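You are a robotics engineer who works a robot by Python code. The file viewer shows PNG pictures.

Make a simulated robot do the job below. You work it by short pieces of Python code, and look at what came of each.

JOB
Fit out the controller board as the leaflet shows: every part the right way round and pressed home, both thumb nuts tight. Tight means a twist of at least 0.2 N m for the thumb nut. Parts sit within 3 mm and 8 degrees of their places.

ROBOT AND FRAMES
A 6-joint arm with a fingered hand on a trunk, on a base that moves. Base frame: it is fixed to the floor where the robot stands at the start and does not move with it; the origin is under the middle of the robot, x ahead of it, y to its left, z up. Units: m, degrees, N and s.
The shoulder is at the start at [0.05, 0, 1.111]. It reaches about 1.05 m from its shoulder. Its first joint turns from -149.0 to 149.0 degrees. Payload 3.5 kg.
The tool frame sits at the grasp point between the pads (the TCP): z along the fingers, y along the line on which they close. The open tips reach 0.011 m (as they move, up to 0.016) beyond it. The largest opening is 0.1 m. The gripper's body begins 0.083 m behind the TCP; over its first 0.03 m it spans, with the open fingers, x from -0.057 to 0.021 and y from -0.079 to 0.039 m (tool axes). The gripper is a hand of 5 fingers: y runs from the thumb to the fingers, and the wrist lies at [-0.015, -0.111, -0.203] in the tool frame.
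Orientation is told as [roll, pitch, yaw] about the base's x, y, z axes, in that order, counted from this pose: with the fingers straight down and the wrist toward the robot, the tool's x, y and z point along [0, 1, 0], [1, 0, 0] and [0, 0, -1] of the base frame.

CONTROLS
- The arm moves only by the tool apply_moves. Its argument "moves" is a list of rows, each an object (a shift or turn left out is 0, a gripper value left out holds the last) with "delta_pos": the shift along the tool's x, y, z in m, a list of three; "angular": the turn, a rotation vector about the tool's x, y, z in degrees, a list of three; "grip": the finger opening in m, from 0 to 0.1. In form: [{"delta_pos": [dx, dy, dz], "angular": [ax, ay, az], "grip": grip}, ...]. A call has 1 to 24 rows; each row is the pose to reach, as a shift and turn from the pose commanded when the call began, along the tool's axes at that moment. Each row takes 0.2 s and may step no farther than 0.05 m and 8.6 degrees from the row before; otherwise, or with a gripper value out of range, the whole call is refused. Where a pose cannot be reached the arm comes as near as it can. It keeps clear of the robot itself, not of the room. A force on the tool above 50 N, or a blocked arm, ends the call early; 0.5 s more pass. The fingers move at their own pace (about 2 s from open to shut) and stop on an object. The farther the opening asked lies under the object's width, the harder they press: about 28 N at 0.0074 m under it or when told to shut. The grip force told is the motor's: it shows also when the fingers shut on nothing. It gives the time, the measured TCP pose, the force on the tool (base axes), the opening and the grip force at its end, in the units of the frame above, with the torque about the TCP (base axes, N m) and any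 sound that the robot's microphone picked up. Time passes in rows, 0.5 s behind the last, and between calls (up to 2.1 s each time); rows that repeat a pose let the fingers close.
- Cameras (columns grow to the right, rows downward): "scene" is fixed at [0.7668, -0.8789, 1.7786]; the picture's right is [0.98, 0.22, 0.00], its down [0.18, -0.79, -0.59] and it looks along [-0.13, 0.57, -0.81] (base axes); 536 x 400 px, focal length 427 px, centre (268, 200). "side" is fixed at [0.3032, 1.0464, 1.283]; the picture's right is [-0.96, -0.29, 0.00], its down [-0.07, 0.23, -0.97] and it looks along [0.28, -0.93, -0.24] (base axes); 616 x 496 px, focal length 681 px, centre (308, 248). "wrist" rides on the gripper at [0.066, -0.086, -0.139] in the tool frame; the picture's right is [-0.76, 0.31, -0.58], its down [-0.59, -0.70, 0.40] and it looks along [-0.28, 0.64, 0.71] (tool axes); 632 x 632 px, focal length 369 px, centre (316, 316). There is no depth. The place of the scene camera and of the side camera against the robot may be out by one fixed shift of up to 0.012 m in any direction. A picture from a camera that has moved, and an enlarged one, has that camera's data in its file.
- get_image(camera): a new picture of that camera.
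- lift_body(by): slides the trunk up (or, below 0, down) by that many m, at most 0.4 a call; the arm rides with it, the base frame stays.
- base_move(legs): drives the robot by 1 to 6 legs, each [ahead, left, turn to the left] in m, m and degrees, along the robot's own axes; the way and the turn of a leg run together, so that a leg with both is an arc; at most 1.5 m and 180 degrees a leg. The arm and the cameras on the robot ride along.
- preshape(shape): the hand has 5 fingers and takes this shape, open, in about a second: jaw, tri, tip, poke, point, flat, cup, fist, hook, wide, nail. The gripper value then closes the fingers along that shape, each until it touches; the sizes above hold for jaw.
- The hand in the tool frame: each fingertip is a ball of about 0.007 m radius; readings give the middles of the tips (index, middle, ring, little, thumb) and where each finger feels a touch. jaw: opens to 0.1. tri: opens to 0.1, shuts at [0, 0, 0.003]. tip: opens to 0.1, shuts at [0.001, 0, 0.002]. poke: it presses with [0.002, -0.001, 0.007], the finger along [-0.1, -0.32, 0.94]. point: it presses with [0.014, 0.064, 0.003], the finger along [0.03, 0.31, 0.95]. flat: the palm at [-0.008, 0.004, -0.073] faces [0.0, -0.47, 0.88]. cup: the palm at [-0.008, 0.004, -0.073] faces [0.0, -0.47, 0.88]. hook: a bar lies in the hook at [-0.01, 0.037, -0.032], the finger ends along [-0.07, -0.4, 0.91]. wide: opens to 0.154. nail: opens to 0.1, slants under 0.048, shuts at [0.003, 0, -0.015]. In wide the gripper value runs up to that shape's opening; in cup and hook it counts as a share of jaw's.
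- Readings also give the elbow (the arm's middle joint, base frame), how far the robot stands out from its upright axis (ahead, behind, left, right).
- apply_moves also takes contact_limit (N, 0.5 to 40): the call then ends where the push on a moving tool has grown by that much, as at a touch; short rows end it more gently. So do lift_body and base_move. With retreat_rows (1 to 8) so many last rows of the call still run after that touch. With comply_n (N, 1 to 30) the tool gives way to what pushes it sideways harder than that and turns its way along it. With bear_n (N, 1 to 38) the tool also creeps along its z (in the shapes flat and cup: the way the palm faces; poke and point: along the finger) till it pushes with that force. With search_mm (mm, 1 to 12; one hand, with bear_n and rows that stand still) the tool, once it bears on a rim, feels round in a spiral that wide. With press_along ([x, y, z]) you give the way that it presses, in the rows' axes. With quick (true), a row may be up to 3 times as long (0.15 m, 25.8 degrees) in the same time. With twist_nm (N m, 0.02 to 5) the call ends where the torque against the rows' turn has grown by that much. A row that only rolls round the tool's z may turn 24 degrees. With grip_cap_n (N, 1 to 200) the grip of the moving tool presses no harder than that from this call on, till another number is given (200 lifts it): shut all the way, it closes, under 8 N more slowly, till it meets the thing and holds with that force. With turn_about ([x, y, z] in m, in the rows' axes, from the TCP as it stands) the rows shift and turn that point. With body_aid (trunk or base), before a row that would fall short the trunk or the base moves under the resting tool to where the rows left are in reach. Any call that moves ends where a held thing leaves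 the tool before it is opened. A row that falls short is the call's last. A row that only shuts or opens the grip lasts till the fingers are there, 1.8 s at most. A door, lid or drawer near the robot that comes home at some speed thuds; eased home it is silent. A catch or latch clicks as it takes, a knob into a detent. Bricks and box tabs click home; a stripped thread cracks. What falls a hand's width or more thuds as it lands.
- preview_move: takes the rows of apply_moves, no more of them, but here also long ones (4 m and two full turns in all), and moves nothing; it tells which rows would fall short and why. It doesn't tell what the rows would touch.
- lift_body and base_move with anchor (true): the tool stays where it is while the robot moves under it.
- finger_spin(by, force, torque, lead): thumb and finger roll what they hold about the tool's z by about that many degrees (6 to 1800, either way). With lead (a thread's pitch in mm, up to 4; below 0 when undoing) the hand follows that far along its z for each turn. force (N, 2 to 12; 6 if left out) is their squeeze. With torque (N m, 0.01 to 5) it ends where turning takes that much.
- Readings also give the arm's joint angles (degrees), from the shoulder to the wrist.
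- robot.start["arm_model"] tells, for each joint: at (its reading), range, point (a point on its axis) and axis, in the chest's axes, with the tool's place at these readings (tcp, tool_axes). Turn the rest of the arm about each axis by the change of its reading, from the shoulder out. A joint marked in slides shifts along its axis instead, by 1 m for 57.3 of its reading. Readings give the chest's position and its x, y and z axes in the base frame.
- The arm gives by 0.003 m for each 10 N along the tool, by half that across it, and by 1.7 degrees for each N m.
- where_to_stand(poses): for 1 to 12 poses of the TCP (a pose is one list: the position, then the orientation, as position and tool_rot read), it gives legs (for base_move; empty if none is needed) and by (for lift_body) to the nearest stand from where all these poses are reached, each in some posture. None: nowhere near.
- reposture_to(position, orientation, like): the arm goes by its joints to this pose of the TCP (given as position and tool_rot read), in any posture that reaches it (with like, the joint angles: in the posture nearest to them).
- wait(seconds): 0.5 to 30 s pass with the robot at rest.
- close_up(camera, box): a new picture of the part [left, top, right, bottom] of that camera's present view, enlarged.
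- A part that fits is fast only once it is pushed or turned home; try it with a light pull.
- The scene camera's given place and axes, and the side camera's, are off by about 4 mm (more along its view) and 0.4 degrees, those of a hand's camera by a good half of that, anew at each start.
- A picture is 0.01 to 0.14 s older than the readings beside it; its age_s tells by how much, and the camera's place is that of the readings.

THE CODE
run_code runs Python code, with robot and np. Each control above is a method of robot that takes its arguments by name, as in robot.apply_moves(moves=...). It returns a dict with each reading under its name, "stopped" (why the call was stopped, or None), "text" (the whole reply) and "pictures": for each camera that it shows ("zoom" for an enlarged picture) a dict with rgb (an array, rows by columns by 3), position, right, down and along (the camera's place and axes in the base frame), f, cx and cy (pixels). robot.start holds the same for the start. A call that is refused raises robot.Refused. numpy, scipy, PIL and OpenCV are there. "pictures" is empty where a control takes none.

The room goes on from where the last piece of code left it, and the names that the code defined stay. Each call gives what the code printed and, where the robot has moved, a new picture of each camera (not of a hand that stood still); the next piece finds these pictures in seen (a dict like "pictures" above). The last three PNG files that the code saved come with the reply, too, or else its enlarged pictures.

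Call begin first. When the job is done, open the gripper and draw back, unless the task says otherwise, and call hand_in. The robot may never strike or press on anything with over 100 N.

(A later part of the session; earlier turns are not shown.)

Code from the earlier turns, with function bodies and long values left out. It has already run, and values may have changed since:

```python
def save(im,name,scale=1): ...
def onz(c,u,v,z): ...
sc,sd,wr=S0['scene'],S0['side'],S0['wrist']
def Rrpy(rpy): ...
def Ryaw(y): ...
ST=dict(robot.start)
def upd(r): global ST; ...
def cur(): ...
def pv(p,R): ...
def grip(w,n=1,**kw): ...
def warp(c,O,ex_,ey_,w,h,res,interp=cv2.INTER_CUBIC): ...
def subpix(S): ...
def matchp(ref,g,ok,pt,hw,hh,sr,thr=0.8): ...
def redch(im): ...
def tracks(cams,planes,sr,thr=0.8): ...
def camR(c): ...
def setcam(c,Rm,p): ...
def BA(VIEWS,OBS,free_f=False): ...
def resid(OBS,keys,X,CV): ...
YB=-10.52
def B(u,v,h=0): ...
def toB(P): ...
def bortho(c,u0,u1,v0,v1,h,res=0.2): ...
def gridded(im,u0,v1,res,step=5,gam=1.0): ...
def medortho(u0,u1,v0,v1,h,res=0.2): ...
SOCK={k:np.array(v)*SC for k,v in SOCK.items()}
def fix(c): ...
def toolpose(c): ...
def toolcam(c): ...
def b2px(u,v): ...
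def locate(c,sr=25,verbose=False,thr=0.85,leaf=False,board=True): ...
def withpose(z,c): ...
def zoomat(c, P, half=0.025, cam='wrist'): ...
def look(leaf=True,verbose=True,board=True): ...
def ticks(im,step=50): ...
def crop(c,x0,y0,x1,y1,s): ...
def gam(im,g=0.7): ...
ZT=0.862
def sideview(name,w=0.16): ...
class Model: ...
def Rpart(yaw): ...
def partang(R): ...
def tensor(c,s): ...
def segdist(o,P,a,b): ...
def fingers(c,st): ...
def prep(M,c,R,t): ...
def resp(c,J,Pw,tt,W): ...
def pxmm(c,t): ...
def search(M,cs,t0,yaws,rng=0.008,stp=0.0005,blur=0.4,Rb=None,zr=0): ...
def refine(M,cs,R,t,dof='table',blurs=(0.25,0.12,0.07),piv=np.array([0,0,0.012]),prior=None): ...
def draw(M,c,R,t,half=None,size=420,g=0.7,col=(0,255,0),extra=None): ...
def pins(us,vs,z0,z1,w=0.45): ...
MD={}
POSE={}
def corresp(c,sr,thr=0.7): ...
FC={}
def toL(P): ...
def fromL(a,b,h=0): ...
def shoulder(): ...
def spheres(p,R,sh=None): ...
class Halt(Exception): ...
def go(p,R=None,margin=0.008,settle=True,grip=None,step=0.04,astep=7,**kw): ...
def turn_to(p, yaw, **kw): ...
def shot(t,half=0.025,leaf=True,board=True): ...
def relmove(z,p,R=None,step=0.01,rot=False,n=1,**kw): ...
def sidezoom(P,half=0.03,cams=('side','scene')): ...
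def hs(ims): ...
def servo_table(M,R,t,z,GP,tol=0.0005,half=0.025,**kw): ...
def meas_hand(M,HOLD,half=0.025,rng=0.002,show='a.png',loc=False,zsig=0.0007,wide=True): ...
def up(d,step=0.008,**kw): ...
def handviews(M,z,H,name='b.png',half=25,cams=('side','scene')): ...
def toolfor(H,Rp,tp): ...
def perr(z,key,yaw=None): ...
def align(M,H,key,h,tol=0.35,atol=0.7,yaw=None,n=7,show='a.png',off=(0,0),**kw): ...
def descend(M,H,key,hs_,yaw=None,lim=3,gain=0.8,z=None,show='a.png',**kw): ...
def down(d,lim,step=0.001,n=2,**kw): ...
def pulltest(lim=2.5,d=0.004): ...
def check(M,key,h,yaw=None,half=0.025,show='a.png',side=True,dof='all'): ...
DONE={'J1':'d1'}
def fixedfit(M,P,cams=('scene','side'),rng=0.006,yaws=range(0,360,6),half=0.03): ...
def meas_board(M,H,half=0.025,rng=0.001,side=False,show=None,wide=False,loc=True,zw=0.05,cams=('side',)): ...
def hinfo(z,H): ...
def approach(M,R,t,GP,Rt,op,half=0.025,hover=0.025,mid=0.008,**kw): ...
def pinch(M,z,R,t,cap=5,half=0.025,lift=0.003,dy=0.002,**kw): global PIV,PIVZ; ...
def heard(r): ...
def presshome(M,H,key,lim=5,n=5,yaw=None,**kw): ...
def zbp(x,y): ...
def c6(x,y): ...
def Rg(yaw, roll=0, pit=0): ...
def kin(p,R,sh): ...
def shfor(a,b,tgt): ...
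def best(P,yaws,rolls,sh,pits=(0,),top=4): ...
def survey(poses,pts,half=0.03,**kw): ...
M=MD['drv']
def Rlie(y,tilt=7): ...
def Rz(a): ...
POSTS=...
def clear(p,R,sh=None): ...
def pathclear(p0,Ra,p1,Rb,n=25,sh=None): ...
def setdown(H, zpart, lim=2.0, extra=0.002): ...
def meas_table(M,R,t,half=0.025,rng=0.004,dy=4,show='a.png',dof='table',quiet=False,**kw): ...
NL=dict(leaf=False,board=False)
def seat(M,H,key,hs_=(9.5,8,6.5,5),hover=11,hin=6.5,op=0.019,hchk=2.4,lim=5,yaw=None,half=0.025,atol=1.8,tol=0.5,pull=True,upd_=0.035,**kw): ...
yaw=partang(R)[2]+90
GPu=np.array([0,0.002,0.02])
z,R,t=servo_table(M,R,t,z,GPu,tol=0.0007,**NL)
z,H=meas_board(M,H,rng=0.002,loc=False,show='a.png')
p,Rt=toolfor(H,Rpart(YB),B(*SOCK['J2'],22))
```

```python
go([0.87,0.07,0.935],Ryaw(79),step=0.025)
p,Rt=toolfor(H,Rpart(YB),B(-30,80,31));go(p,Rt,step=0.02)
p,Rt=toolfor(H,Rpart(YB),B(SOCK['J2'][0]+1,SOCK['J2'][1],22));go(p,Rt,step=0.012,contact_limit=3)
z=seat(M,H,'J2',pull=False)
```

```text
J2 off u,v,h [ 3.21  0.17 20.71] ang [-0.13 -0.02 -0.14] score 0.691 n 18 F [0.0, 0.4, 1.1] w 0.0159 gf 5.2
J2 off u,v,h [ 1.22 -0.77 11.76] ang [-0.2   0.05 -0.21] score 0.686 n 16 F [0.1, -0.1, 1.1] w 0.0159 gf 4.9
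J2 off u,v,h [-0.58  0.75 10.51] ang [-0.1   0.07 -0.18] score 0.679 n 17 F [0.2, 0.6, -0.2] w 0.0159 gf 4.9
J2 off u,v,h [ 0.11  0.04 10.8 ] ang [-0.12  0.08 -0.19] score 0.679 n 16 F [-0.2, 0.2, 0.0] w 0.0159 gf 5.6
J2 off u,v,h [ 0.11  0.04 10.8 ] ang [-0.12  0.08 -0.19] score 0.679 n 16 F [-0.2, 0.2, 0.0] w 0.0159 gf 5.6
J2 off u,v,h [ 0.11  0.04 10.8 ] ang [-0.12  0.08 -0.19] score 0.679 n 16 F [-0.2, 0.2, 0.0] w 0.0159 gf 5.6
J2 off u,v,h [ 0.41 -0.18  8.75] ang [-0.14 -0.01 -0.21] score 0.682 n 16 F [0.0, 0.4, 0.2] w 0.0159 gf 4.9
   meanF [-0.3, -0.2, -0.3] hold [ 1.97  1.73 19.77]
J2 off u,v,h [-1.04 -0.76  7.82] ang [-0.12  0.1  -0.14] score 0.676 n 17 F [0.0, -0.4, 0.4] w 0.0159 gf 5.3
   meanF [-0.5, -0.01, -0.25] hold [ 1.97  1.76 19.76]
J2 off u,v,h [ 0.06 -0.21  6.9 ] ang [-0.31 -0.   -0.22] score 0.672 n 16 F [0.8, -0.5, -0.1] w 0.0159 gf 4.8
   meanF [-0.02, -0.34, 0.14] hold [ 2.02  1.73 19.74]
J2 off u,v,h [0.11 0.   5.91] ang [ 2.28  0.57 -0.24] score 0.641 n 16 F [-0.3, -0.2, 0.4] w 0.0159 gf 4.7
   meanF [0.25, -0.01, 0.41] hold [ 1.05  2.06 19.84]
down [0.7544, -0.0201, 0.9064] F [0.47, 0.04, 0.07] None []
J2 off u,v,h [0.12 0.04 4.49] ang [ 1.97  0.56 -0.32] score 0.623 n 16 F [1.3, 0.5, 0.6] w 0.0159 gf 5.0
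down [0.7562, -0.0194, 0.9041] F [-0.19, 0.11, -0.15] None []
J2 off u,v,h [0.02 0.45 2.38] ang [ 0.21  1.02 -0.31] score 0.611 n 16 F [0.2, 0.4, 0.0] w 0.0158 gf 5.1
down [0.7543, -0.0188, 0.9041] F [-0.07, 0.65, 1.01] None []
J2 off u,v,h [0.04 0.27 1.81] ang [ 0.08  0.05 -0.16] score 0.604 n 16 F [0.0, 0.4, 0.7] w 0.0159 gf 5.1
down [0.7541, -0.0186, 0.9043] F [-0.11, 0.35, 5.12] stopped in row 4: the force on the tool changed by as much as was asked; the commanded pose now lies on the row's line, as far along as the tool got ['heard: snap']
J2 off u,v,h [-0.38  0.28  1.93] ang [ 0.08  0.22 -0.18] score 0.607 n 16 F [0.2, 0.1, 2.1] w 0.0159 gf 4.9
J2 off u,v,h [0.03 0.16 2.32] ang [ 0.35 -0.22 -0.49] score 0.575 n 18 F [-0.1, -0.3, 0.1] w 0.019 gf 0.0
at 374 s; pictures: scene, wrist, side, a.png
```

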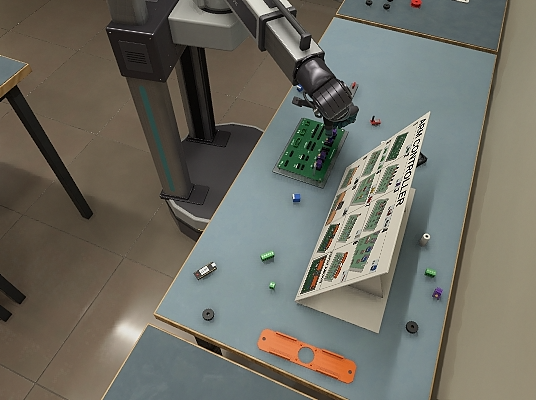

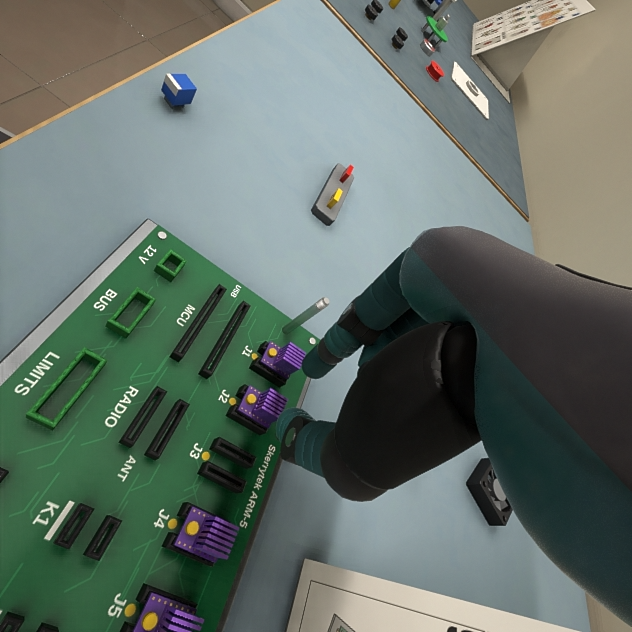

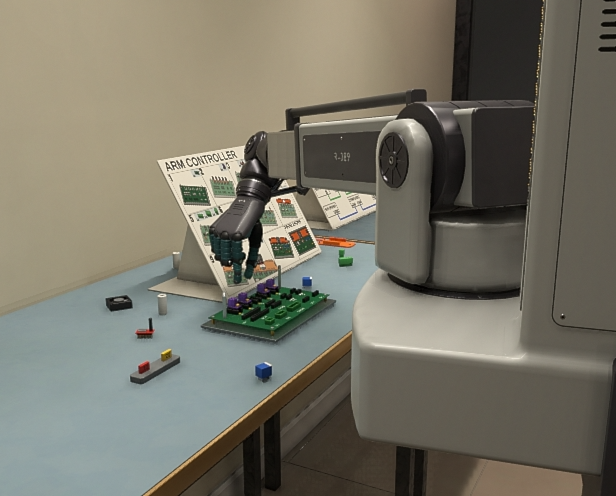

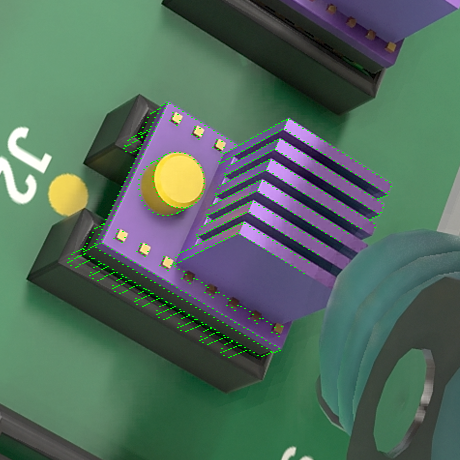

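```python
DONE['J2']='d4'
up(0.04,0.015)
PV={}
pts=dict(sp2=np.array([0.9047,0.0078,ZT+0.017]),fan=np.array([1.015,0.0,ZT+0.005]),radio=np.array([0.879,0.12,ZT+0.012]),fuse=np.array([0.79,0.237,ZT+0.012]),r1=np.array([0.63,0.224,ZT+0.012]))
survey([([0.81,0.06,0.97],[0,0,70]),([0.84,0.14,0.96],[0,0,80]),([0.90,0.07,0.96],[0,0,30]),([0.93,0.02,0.97],[0,0,-10])],pts,half=0.035)
print({k:[z['n'] for z in v] for k,v in PV.items()})
for k,n in zip(['radio','fuse','fan'],'abc'):
    if k in PV: save(hs([ticks(gam(z['rgb'])) for z in PV[k]]),n+'.png',0.8)
```

```text
locate n 3 3 res 0.015 rot [ 0.0045  0.0011 -0.009 ] mm [0.6043 0.7303 0.3509]
locate: few 0
locate: few 0
locate: few 0
{'sp2': [3, 0, 0], 'fan': [3, 0], 'fuse': [3, 0], 'radio': [0, 0]}
at 381 s; pictures: scene, wrist, side, a.png, b.png, c.png
```

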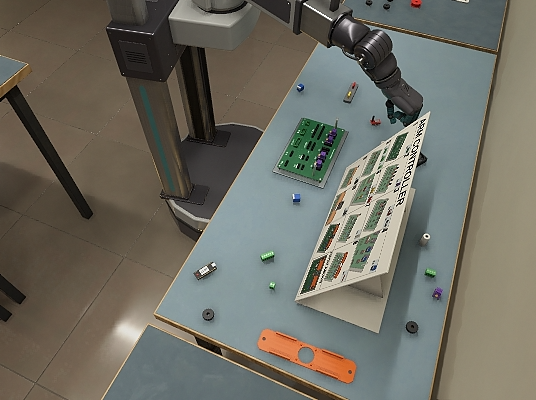

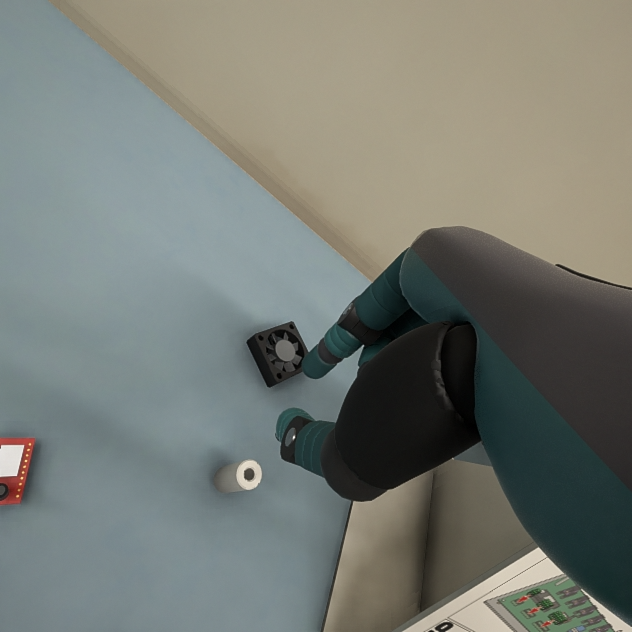

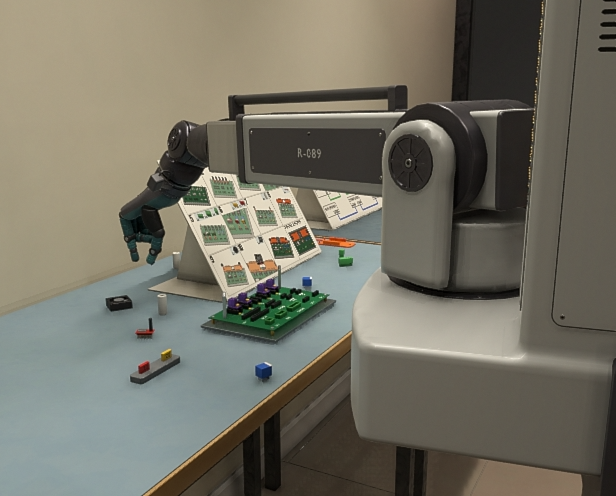

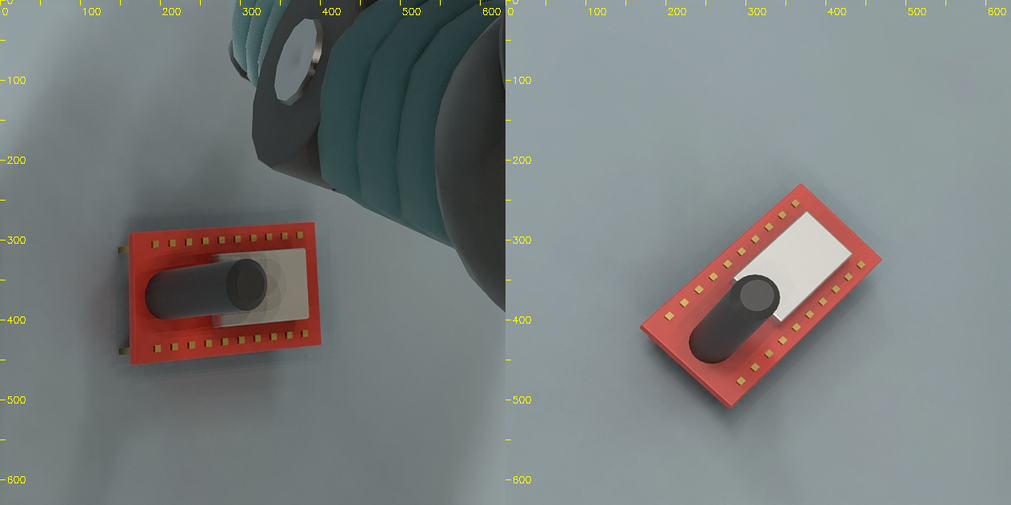

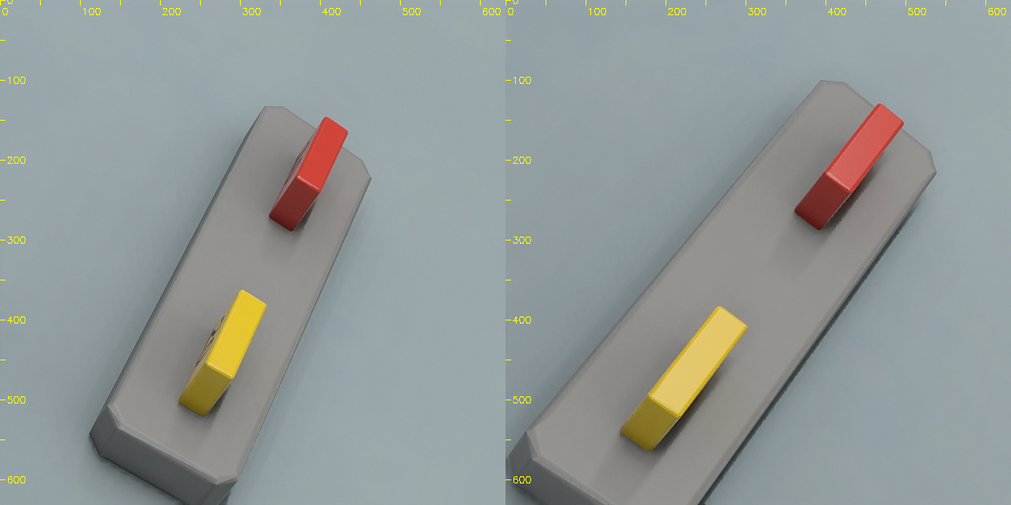

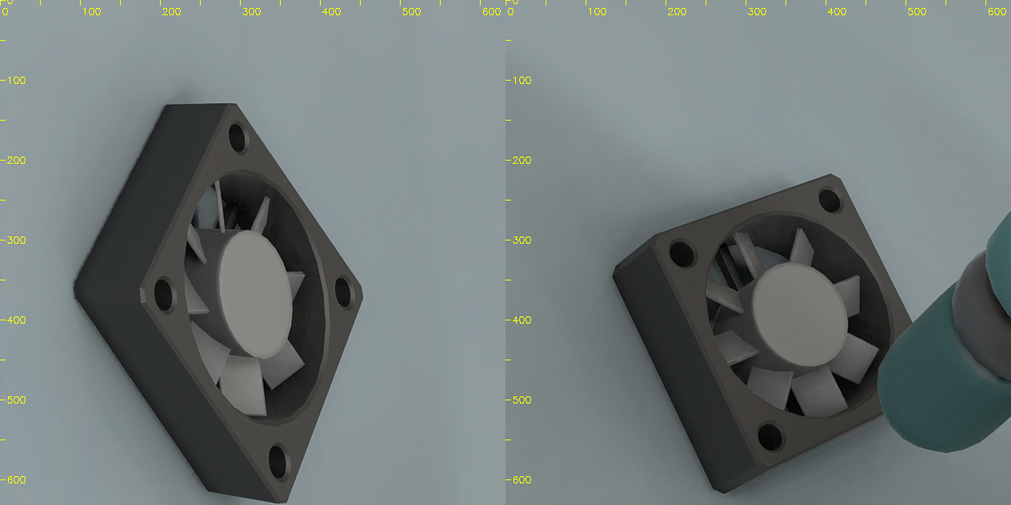

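```python
cs=PV['sp2']+[zoomat(FC['side'],pts['sp2'],0.03,'side')]
def spM(r,h): return Model([],cyls=[(0,0,r,0.3,h-0.4)],rings=[(0,0,r-0.6,h),(0,0,3.0,h)])
res=[]
for r_ in (6.5,7,7.5):
    for h in (31,32,33,34,35):
        Mx=spM(r_,h);o=0
        for c in cs:
            b=search(Mx,[c],np.array([0.9047,0.0078,ZT]),[0],0.003,stp=0.0003,blur=0.25)[0];o+=b[0]
        res.append((round(o/len(cs),3),r_,h))
print(sorted(res)[::-1][:5])
Mx=spM(*sorted(res)[-1][1:]);ims=[]
for c in cs:
    b=search(Mx,[c],np.array([0.9047,0.0078,ZT]),[0],0.003,stp=0.0003,blur=0.25)[0];R,t,s=refine(Mx,[c],b[2],b[3],'xy');print(t,s);ims.append(draw(Mx,c,R,t,size=380))
save(hs(ims),'a.png')
```

```text
[(np.float64(0.418), 7.5, 35), (np.float64(0.366), 7.5, 34), (np.float64(0.326), 7.5, 33), (np.float64(0.314), 7, 35), (np.float64(0.306), 7.5, 32)]
[0.9056 0.0054 0.862 ] 0.24828222155110985
[0.9058 0.0048 0.862 ] 0.24277877011425777
[0.9036 0.0049 0.862 ] 0.25847837618588865
[0.9055 0.0044 0.862 ] 0.43293379302319107
at 381 s; pictures: a.png
```

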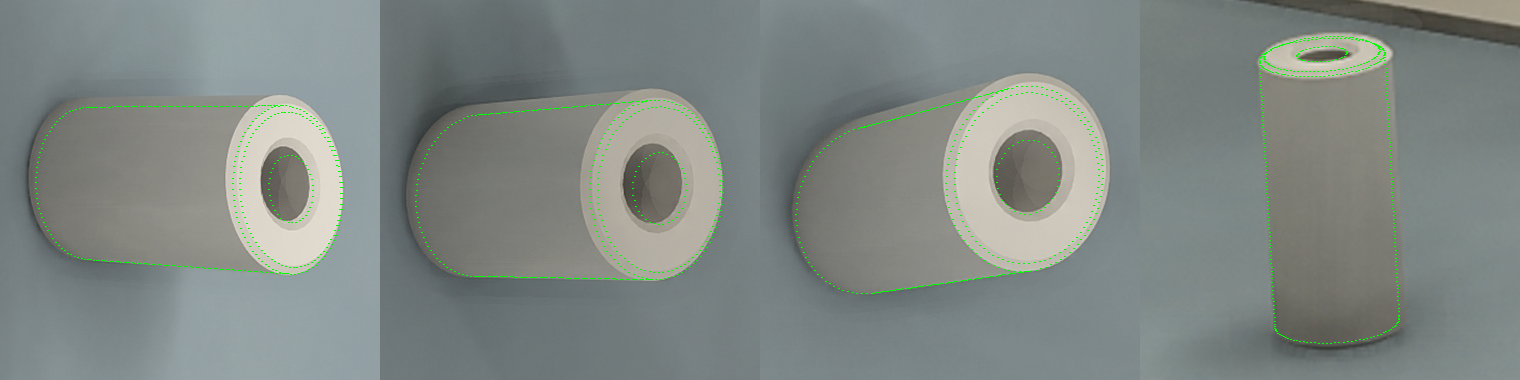

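```python
def spM(r,h): return Model([],cyls=[(0,0,r,0.7,h-0.8)],rings=[(0,0,r-0.8,h),(0,0,4.2,h),(0,0,3.3,h-0.8)])
res=[]
for r_ in (7.9,8,8.1):
    for h in (34,34.5,35,35.5,36):
        Mx=spM(r_,h);o=0
        for c in cs:
            b=search(Mx,[c],np.array([0.905,0.0052,ZT]),[0],0.002,stp=0.0002,blur=0.2)[0];o+=b[0]
        res.append((round(o/len(cs),3),r_,h))
print(sorted(res)[::-1][:5])
Mx=spM(*sorted(res)[-1][1:]);ims=[]
for c in cs:
    b=search(Mx,[c],np.array([0.905,0.0052,ZT]),[0],0.003,stp=0.0003,blur=0.25)[0];R,t,s=refine(Mx,[c],b[2],b[3],'xy');print(t,s);ims.append(draw(Mx,c,R,t,size=380))
save(hs(ims),'a.png');MD['sp']=Mx
P=fromL(0.241,0.159,0.024)
for st in [(-0.45,-0.32),(-0.40,-0.33),(-0.36,-0.33)]:
    print(st,fromL(*st));best(P,range(-70,-10,5),range(-65,-20,5),shfor(*st,P),pits=(0,-8,8),top=3)
print(toL(np.array([0.3049,0.328,0])))
```

```text
[(np.float64(0.608), 8, 35.5), (np.float64(0.604), 8, 36), (np.float64(0.6), 8.1, 35.5), (np.float64(0.596), 7.9, 36), (np.float64(0.592), 8.1, 35)]
[0.905  0.0059 0.862 ] 0.5590056732559534
[0.9055 0.0056 0.862 ] 0.5609411734935457
[0.9041 0.005  0.862 ] 0.5716675474008227
[0.905  0.0046 0.862 ] 0.5089505287440554
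(-0.45, -0.32) [0.421  0.3073 0.862 ]
   (-35, -60, 0, np.float64(0.7), 50, {'leaf': 0.022, 'il': 27, 'wall': 0.0244, 'iw': 0, 'table': 0.0183, 'post': (0.0007, 'sp1', 23)})
   (-40, -55, -8, np.float64(0.699), 51, {'leaf': 0.0227, 'il': 27, 'wall': 0.0273, 'iw': 0, 'table': 0.0179, 'post': (0.0003, 'sp1', 23)})
   (-45, -55, -8, np.float64(0.714), 56, {'leaf': 0.0288, 'il': 27, 'wall': 0.0225, 'iw': 0, 'table': 0.0179, 'post': (0.0003, 'sp1', 23)})
(-0.4, -0.33) [0.4719 0.309  0.862 ]
   (-35, -60, 0, np.float64(0.661), 47, {'leaf': 0.0255, 'il': 27, 'wall': 0.0244, 'iw': 0, 'table': 0.0183, 'post': (0.0007, 'sp1', 23)})
   (-40, -55, -8, np.float64(0.659), 48, {'leaf': 0.0262, 'il': 27, 'wall': 0.0273, 'iw': 0, 'table': 0.0179, 'post': (0.0003, 'sp1', 23)})
   (-30, -65, 8, np.float64(0.661), 46, {'leaf': 0.0252, 'il': 8, 'wall': 0.0241, 'iw': 0, 'table': 0.0166, 'post': (0.0004, 'sp1', 22)})
(-0.36, -0.33) [0.5114 0.3026 0.862 ]
   (-40, -55, -8, np.float64(0.625), 47, {'leaf': 0.0272, 'il': 12, 'wall': 0.0273, 'iw': 0, 'table': 0.0179, 'post': (0.0003, 'sp1', 23)})
   (-35, -60, 0, np.float64(0.627), 46, {'leaf': 0.0275, 'il': 27, 'wall': 0.0244, 'iw': 0, 'table': 0.0183, 'post': (0.0007, 'sp1', 23)})
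   (-30, -60, 0, np.float64(0.613), 40, {'leaf': 0.0228, 'il': 27, 'wall': 0.0298, 'iw': 0, 'table': 0.0183, 'post': (0.0007, 'sp1', 22)})
[-0.5679 -0.3217 -0.862 ]
at 381 s; pictures: a.png
```

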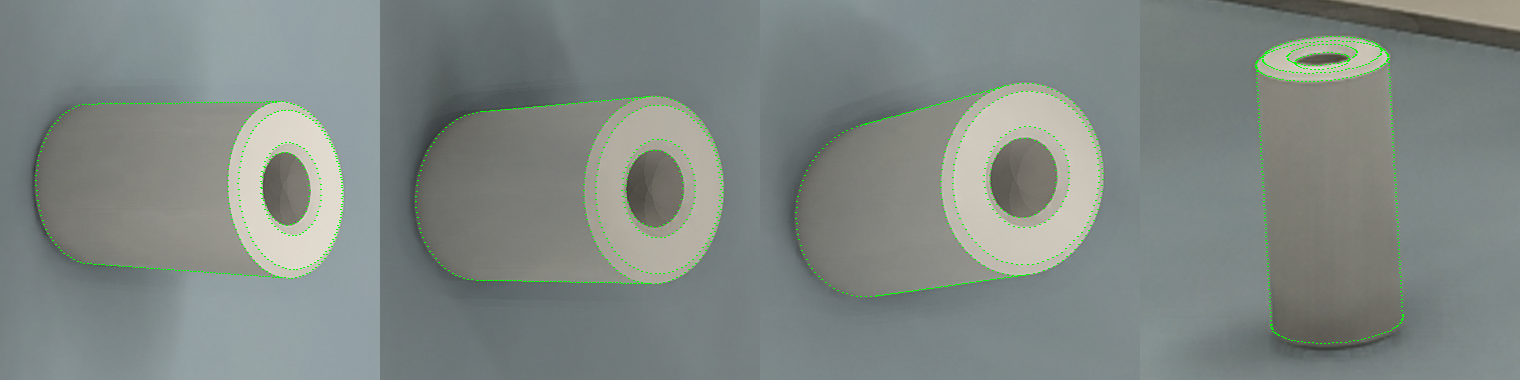

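```python
go([0.95,0.15,0.97],Ryaw(-20))
M=MD['sp'];cs=[zoomat(FC[k],fromL(0.241,0.159,0.017),0.03,k) for k in ('scene','side')]
b=search(M,cs,fromL(0.241,0.159),[0],0.004,stp=0.0004,blur=0.5)[0];R,t,s=refine(M,cs,b[2],b[3],'xy',blurs=(0.4,0.25));print(t,toL(t),s);POSE['sp1']=(R,t.copy())
save(hs([draw(M,c,R,t,size=300) for c in cs]),'b.png')
r=upd(robot.base_move(legs=[[0.12,-0.015,0]]));print(r['robot x, y, heading'],r['stopped'],r['position'])
POSTS['fan']=(np.array([1.017,0.0]),ZT+0.011,0.028);POSTS['sp2']=(np.array([0.905,0.0052]),ZT+0.036,0.008);sp1post=POSTS.pop('sp1')
Rt=Rg(-35,-58);PT=t+[0,0,0.026]-Rt[:,2]*0.003
print(clear(PT,Rt),kin(PT,Rt,shoulder()))
for b_ in (-0.1,0,0.05,0.1,0.13): print(b_,clear(fromL(0.241,b_,0.04),Rt),kin(fromL(0.241,b_,0.04),Rt,shoulder()))
```

```text
[ 1.0248 -0.2778  0.862 ] [0.2405 0.1597 0.    ] 0.5522865678833351
[0.4214, 0.3133, -0.0] None [1.0669, 0.1323, 0.9702]
{'leaf': 0.025, 'il': 27, 'wall': 0.0244, 'iw': 0, 'table': 0.0251, 'post': (0.0628, 'fan', 8)} (np.float64(0.7046193041249373), np.float64(46.136450499444706))
-0.1 {'leaf': 0.1075, 'il': 22, 'wall': 0.0284, 'iw': 0, 'table': 0.0375, 'post': (0.0222, 'fan', 23)} (np.float64(0.6369978200765153), np.float64(66.05428151479443))
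0 {'leaf': 0.0413, 'il': 23, 'wall': 0.0271, 'iw': 0, 'table': 0.0375, 'post': (0.0499, 'fan', 8)} (np.float64(0.6505477821255423), np.float64(57.901287805340985))
0.05 {'leaf': 0.0412, 'il': 23, 'wall': 0.0264, 'iw': 0, 'table': 0.0375, 'post': (0.032, 'fan', 8)} (np.float64(0.6628993240693317), np.float64(54.04061273027027))
0.1 {'leaf': 0.0338, 'il': 12, 'wall': 0.0258, 'iw': 0, 'table': 0.0375, 'post': (0.0362, 'fan', 8)} (np.float64(0.6787183590228657), np.float64(50.37750690565715))
0.13 {'leaf': 0.033, 'il': 10, 'wall': 0.0254, 'iw': 0, 'table': 0.0375, 'post': (0.05, 'fan', 8)} (np.float64(0.6897771155152659), np.float64(48.28658002366648))
at 385 s; pictures: scene, wrist, side, b.png
```

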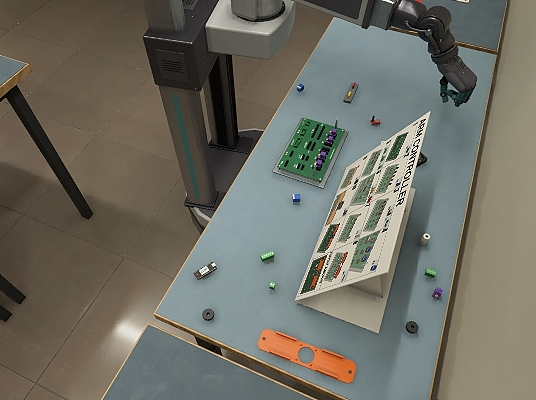

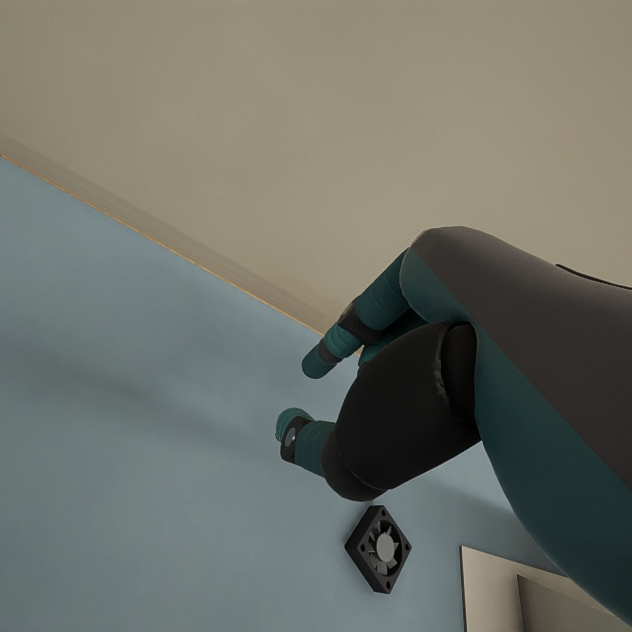

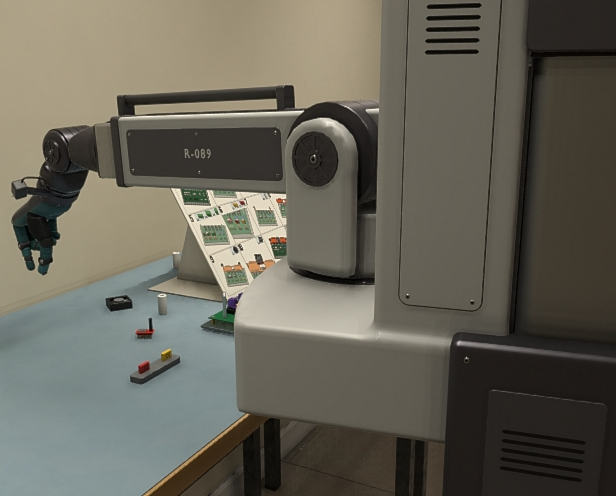

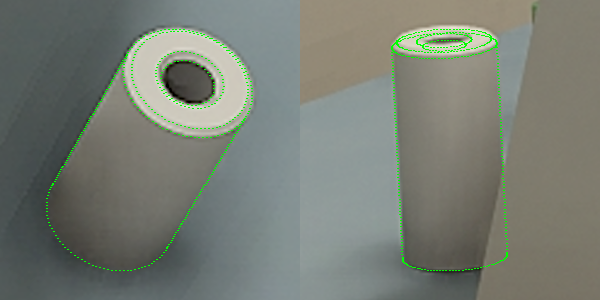

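```python
def meas_known(M,R,t0,half=0.03,rng=0.003,show='a.png',sig=0.0008,dof='xyz'):
    z=shot(t0+R[:,2]*0.016-[0,0,0.012],half,leaf=False,board=False)
    b=search(M,[z],t0,[0],rng,Rb=lambda y:R,zr=rng,stp=0.0006)[0]
    d=t0+R[:,2]*0.016-z['position'];d/=np.linalg.norm(d);t1=b[3]-d*((b[3]-t0)@d)
    R1,t1,s=refine(M,[z],R,t1,dof,prior=lambda Rn,tn:0.02*(((tn-t0)@d)/sig)**2);z['score']=s
    print('known fit off',((t1-t0)*1000).round(2),'score',round(s,3))
    if show: save(draw(M,z,R1,t1,size=460,half=half*900),show)
    return z,R1,t1
def servo_known(M,R,t0,off,tol=0.0006,n=6,**kw):
    for i in range(n):
        z,R1,t=meas_known(M,R,t0,**kw);p,Rt=toolpose(z);e=Rt.T@(t+off-p)
        if abs(e).max()<tol or i==n-1: break
        if z['score']<0.3: raise Halt('poor fit')
        r=relmove(z,t+off,contact_limit=3,step=0.006)
        if r['stopped']: raise Halt(r['stopped'])
    print('servo rest',(e*1000).round(2));return z,R1,t
go([1.06,0.08,0.95],Rt,step=0.02,astep=5,grip=0.034)
go(fromL(0.241,-0.02,0.052),Rt,step=0.02,contact_limit=4)
go(fromL(0.241,0.11,0.052),Rt,step=0.02,contact_limit=4)
go(PT+[0,0,0.022],Rt,step=0.01,contact_limit=4);print(clear(*cur()))
z,R1,t1=meas_known(M,*POSE['sp1'])
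```

```text
{'leaf': 0.0233, 'il': 27, 'wall': 0.0218, 'iw': 0, 'table': 0.0463, 'post': (0.0752, 'fan', 8)}
known fit off [ 1.12  0.03 -0.31] score 0.531
at 405 s; pictures: scene, wrist, side, a.png
```

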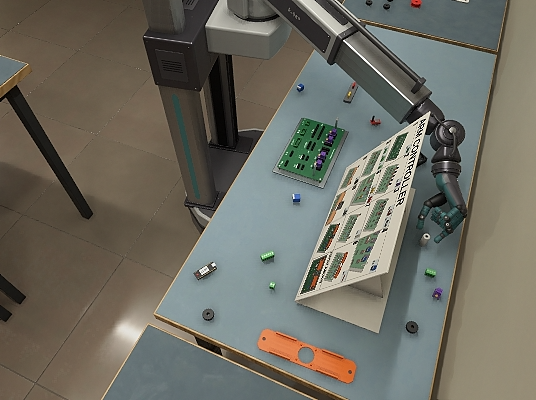

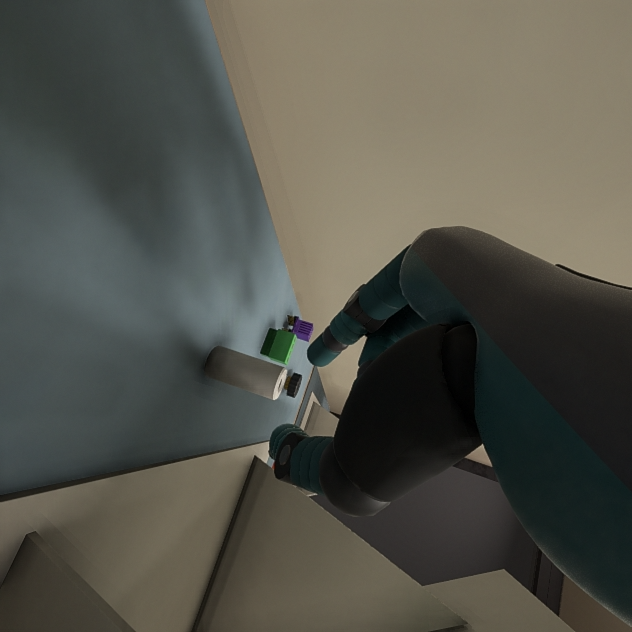

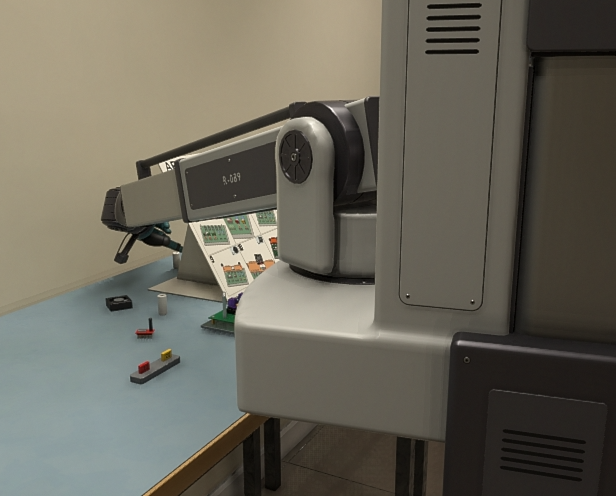

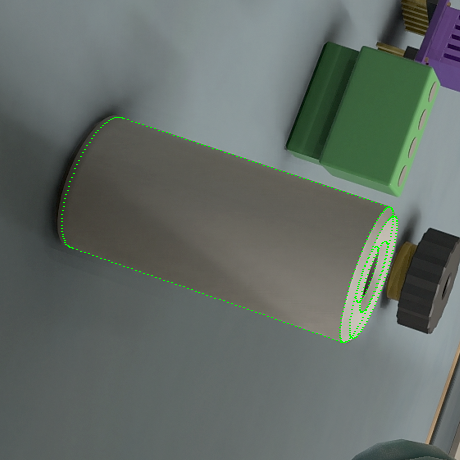

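```python
R,t0=POSE['sp1'];Rt=cur()[1]
off=np.array([0,0,0.021])-Rt@[0.0006,0.0003,0.003]
z,R1,t1=servo_known(M,R,t0,off+[0,0,0.008],tol=0.0012)
z,R1,t1=servo_known(M,R,t0,off,tol=0.0006)
grip(0.022,1)
z,H=pinch(M,z,R1,t1,cap=4,dy=0.001,half=0.03)
```

```text
known fit off [ 1.12  0.03 -0.31] score 0.529
known fit off [ 1.19  0.22 -0.85] score 0.531
known fit off [ 1.85  0.66 -0.88] score 0.501
servo rest [0.17 0.44 0.03]
known fit off [ 1.85  0.65 -0.89] score 0.502
known fit off [ 2.2  -0.19 -1.16] score 0.488
known fit off [ 1.32 -0.05 -0.02] score 0.494
known fit off [ 0.96  0.12 -0.24] score 0.522
known fit off [ 1.59  0.54 -1.24] score 0.483
known fit off [ 2.02 -0.21 -0.85] score 0.489
servo rest [-0.15  0.5   1.63]
hold [18.9   1.44 15.36] ang [1.74 0.31 8.68] score 0.677 w 0.0117 gf 4.4 touch [[-0.0001, 0.0101, 0.0038], [-0.0005, -0.0048, 0.0043]]
at 414 s; pictures: scene, wrist, side, a.png
```

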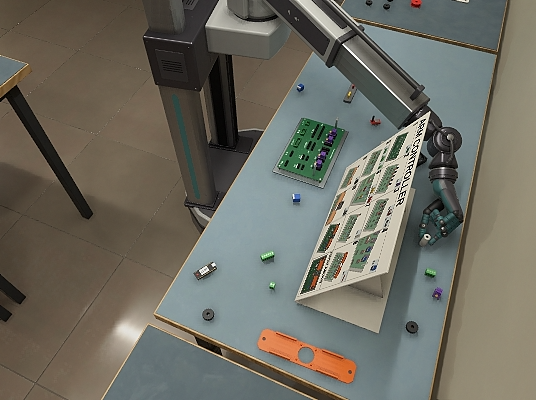

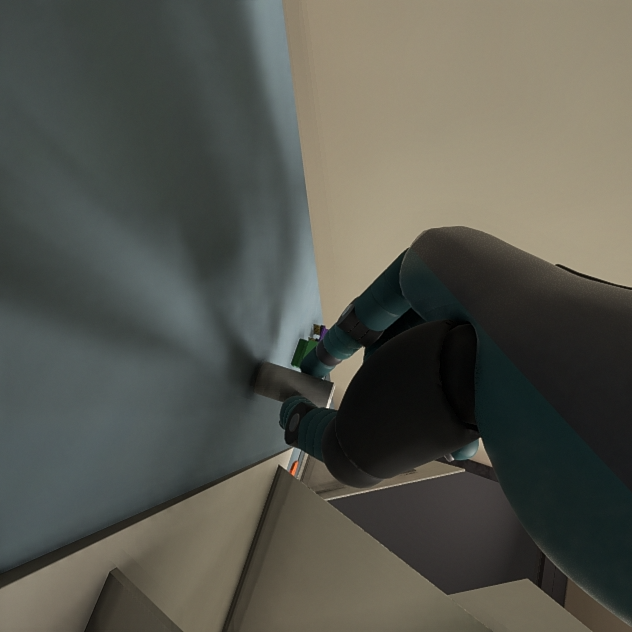

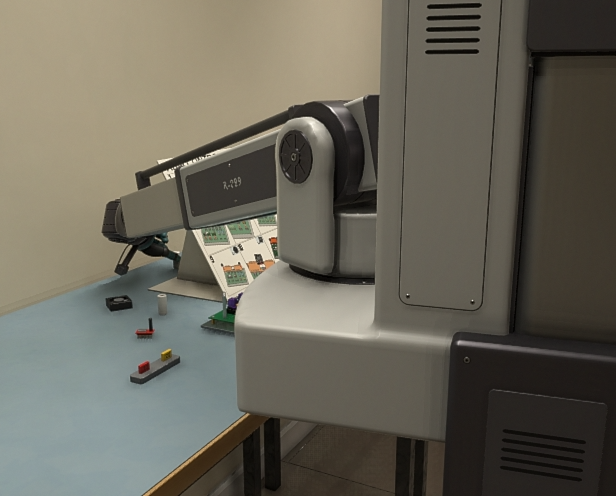

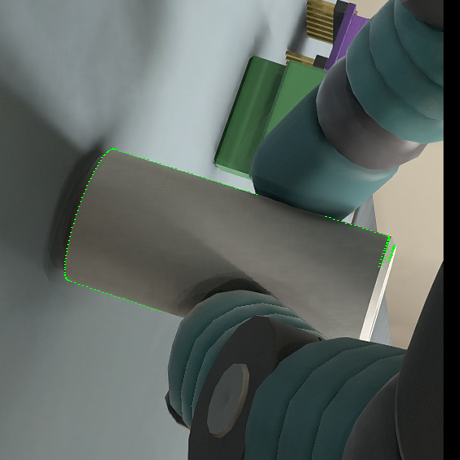

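```python
up(0.009)
go(fromL(0.243,0.05,0.037),step=0.015,contact_limit=4)
z,H=meas_board(M,H,rng=0.001,loc=False,show='a.png',half=0.03);hinfo(z,H)
go(fromL(0.243,-0.19,0.037),step=0.02);go([1.03,0.14,ZT+0.034],step=0.02)
z,H=meas_board(M,H,rng=0.001,loc=False,show='a.png',half=0.03);hinfo(z,H)
r=setdown(H,ZT,lim=1.6,extra=0.002)
z,H=meas_board(M,H,rng=0.001,loc=False,show='a.png',half=0.03,side=True,cams=('side','scene'),zw=0.005);hinfo(z,H);print(z['part'][1])
```

```text
hold [18.59  2.03 16.46] ang [-2.23  1.66 14.69] score 0.61 w 0.0117 gf 3.8 touch [[-0.0002, 0.0104, 0.0043], [-0.0007, -0.004, 0.0035]]
hold [18.55  2.05 16.51] ang [-2.47  1.73 15.79] score 0.639 w 0.0117 gf 3.7 touch [[-0.0004, 0.0098, 0.0041], [-0.0007, -0.0048, 0.0039]]
down [1.0309, 0.1414, 0.8851] F [0.27, 0.28, 2.11] stopped in row 9: the force on the tool changed by as much as was asked; the commanded pose now lies on the row's line, as far along as the tool got []
hold [19.18  1.36 15.67] ang [ 0.27  0.67 15.78] score 0.368 w 0.0117 gf 3.7 touch [[0.0003, 0.0102, 0.0039], [0.0, -0.0058, 0.0045]]
[1.0304 0.1375 0.86  ]
at 428 s; pictures: scene, wrist, side, a.png
```

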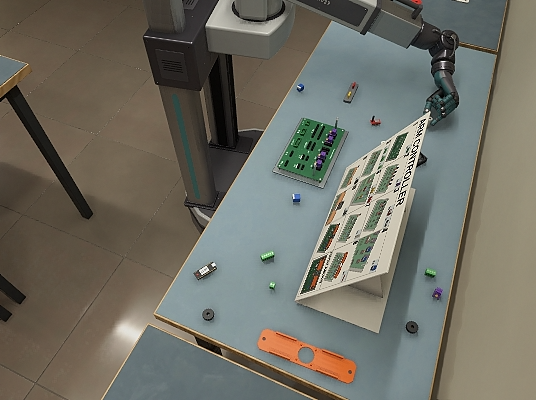

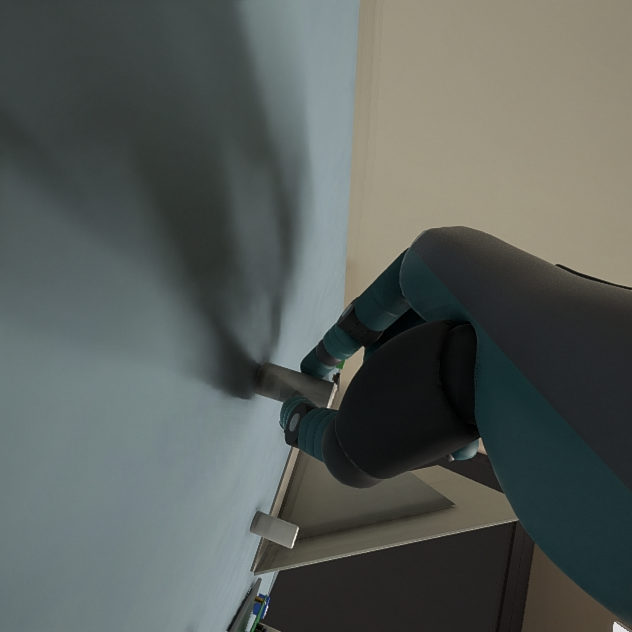

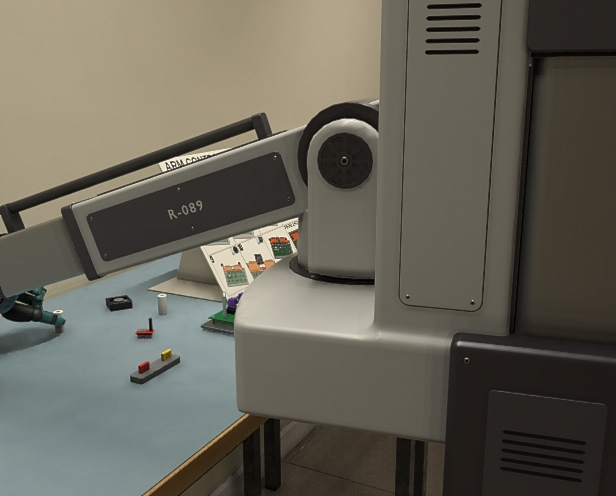

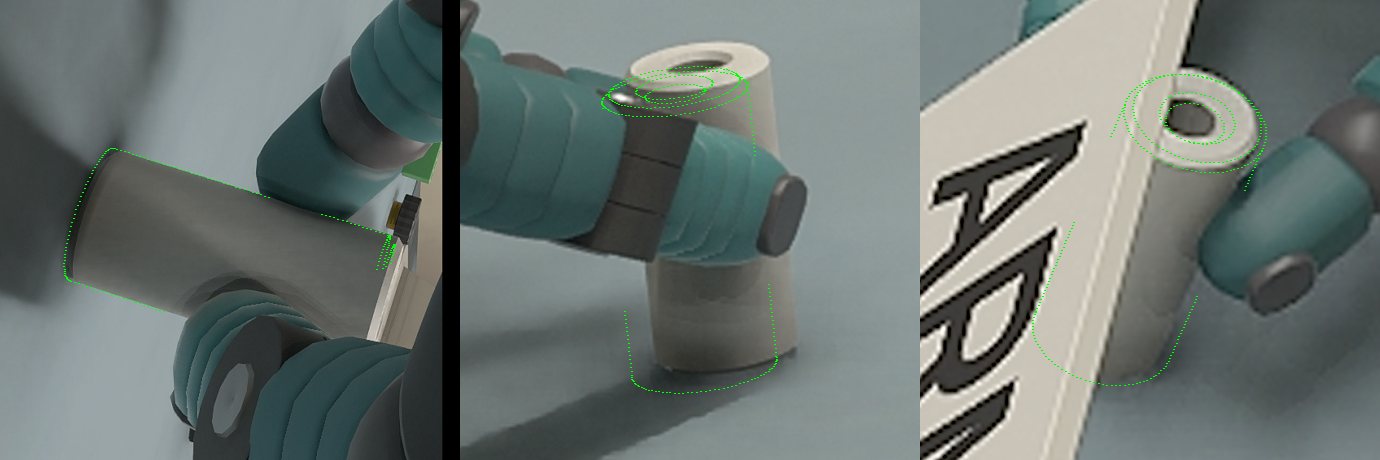

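```python
grip(0.022,1);grip(0.036,2);p,Rt=cur();go(p+[0.008,0.012,0.035],step=0.008,contact_limit=3)
POSE['sp1']=(Rpart(0),np.array([1.029,0.138,ZT]));POSTS['sp1']=(np.array([1.029,0.138]),ZT+0.036,0.008)
go([1.06,0.2,1.0],Rg(-30,-30),step=0.03);go([1.05,0.25,1.08],Ryaw(-10),step=0.03)
save(hs([gam(q['rgb']) for q in sidezoom(POSE['sp1'][1]+[0,0,0.02])]),'a.png',0.6)
r=upd(robot.base_move(legs=[[-0.42,0,0]]));print(r['robot x, y, heading'],r['stopped'],r['position'])
print(fromL(-0.38,0.96),fromL(-0.33,0.98))
```

```text
Traceback (most recent call last):
  File "code71", line 4, in <module>
    go([1.06,0.2,1.0],Rg(-30,-30),step=0.03);go([1.05,0.25,1.08],Ryaw(-10),step=0.03)
                                             ~~^^^^^^^^^^^^^^^^^^^^^^^^^^^^^^^^^^^^^^
  File "code26", line 32, in go
    if not t.startswith('every row'): raise Halt(t)
                                      ^^^^^^^^^^^^^
Halt: would fall short: row 6 (row 6: joint 3 at its end (1 is at the shoulder); short by 0.016 m and 6.0 degrees; the last pose is in reach with the trunk moved by -0.05 m; with body_aid the robot looks for a place from which the rows are in reach)
fingertips at the last pose, as now bent (base frame): [[1.071, 0.248, 1.075], [1.034, 0.246, 1.111], [1.027, 0.231, 1.12], [1.026, 0.222, 1.128], [1.022, 0.256, 1.076]]
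at 434 s; pictures: scene, wrist, side
```

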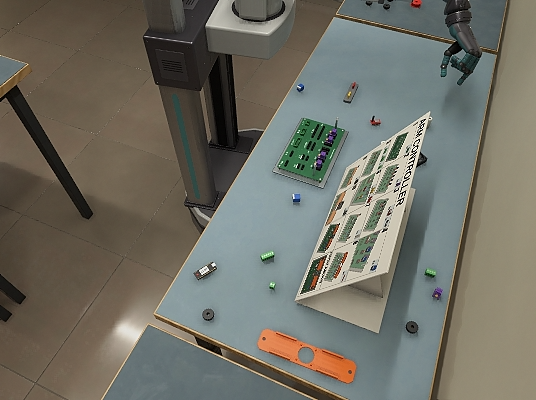

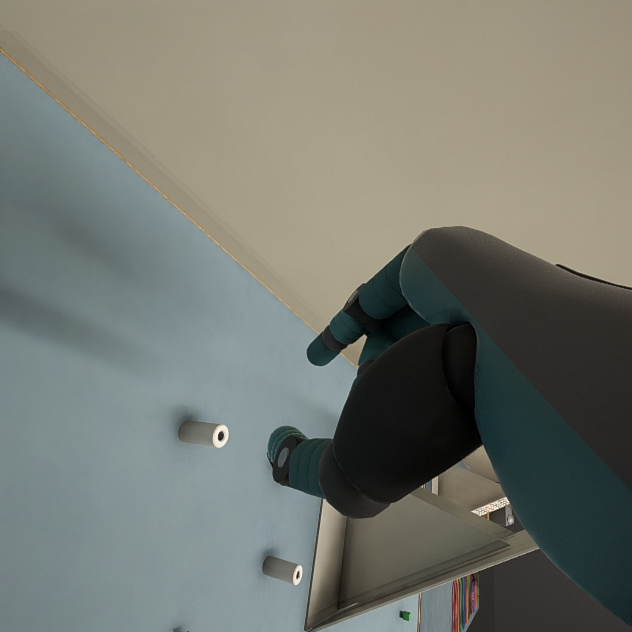

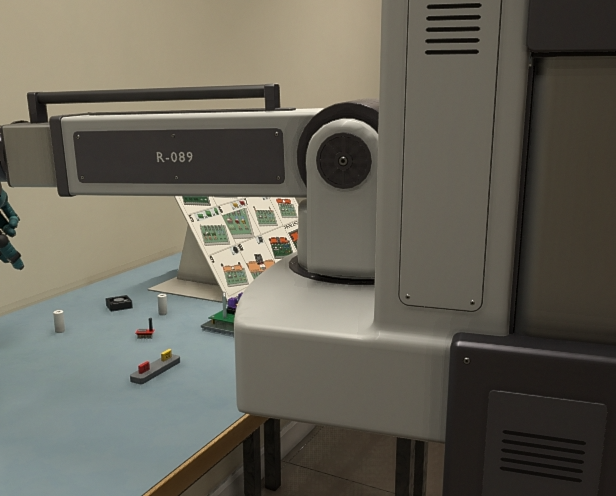

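```python
sc_=FC['scene']
print('back table corner',onz(sc_,29,65,0.86),'foot',onz(sc_,87,217,0),'feet2',onz(sc_,22,302,0),onz(sc_,5,318,0))
print('table2 corner',onz(sc_,148,324,0.862),onz(sc_,102,399,0.862))
r=upd(robot.base_move(legs=[[-0.38,0,0]]));print(r['robot x, y, heading'],r['stopped'],r['position'])
go([0.70,0.2,1.08],Ryaw(-20),step=0.03)
r=upd(robot.base_move(legs=[[0,-0.31,0]]));print(r['robot x, y, heading'],r['stopped'],r['position'])
go([0.55,-0.42,1.12],Ryaw(-50),step=0.04);go([0.40,-0.60,1.15],Rrpy([0,0,-80]),step=0.04)
```

```text
back table corner [-0.2982  0.1412  0.86  ] foot [-0.3687  0.069  -0.    ] feet2 [-0.4395 -0.4035  0.    ] [-0.4708 -0.4844  0.    ]
table2 corner [ 0.4446 -0.6158  0.862 ] [ 0.4138 -0.7776  0.862 ]
[0.0572, 0.3137, -0.1] None [0.6942, 0.2008, 0.999]
[0.0538, 0.0037, 0.1] None [0.6979, -0.1062, 1.0808]
at 445 s; pictures: scene, wrist, side
```

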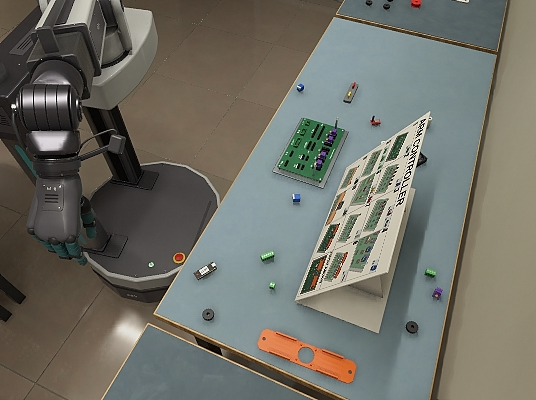

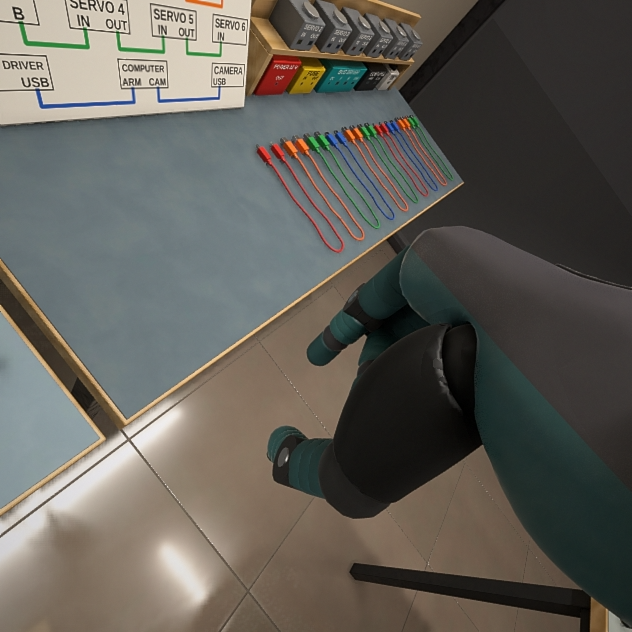

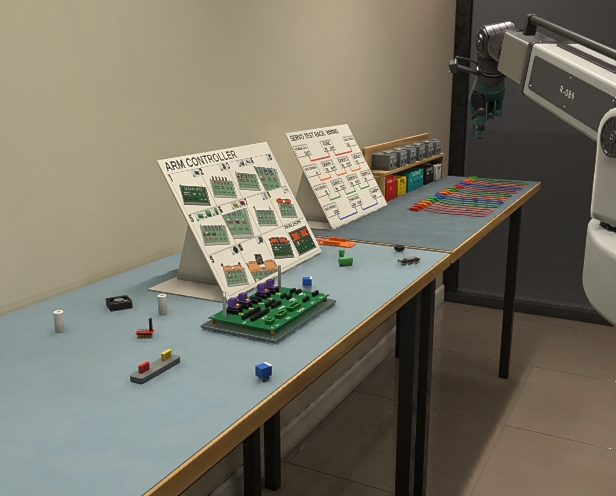

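```python
c=fix(robot.get_image(camera='wrist')['pictures']['wrist'])
for n,P in dict(rearleg=onz(c,355,572,0),rearcorner=onz(c,603,603,0.86),t2far=onz(c,464,183,0.862),t2leg=onz(FC['side'],503,377,0),legA=onz(fix(wr),78,432,0),legB=onz(fix(wr),112,460,0),rl=onz(sc_,22,302,0),rc=onz(sc_,29,65,0.86)).items(): print(n,P,toL(P))
print(ST['stands out'])
```

```text
rearleg [-0.5623 -0.9486  0.    ] [-1.2172  1.0784 -0.862 ]
rearcorner [-0.4879 -0.9253  0.86  ] [-1.1475  1.0433 -0.002 ]
t2far [ 0.2078 -1.8597  0.862 ] [-0.3099  1.8529 -0.    ]
t2leg [ 0.2991 -1.8397  0.    ] [-0.223   1.8184 -0.862 ]
legA [ 0.5208 -0.5534  0.    ] [-0.2123  0.5132 -0.862 ]
legB [ 0.4989 -0.6743  0.    ] [-0.2143  0.636  -0.862 ]
rl [-0.4395 -0.4035  0.    ] [-1.1842  0.5206 -0.862 ]
rc [-0.2982  0.1412  0.86  ] [-1.1328 -0.0398 -0.002 ]
[0.409, 0.342, 0.31, 0.648]
at 445 s; pictures: none, as the robot has not moved
```

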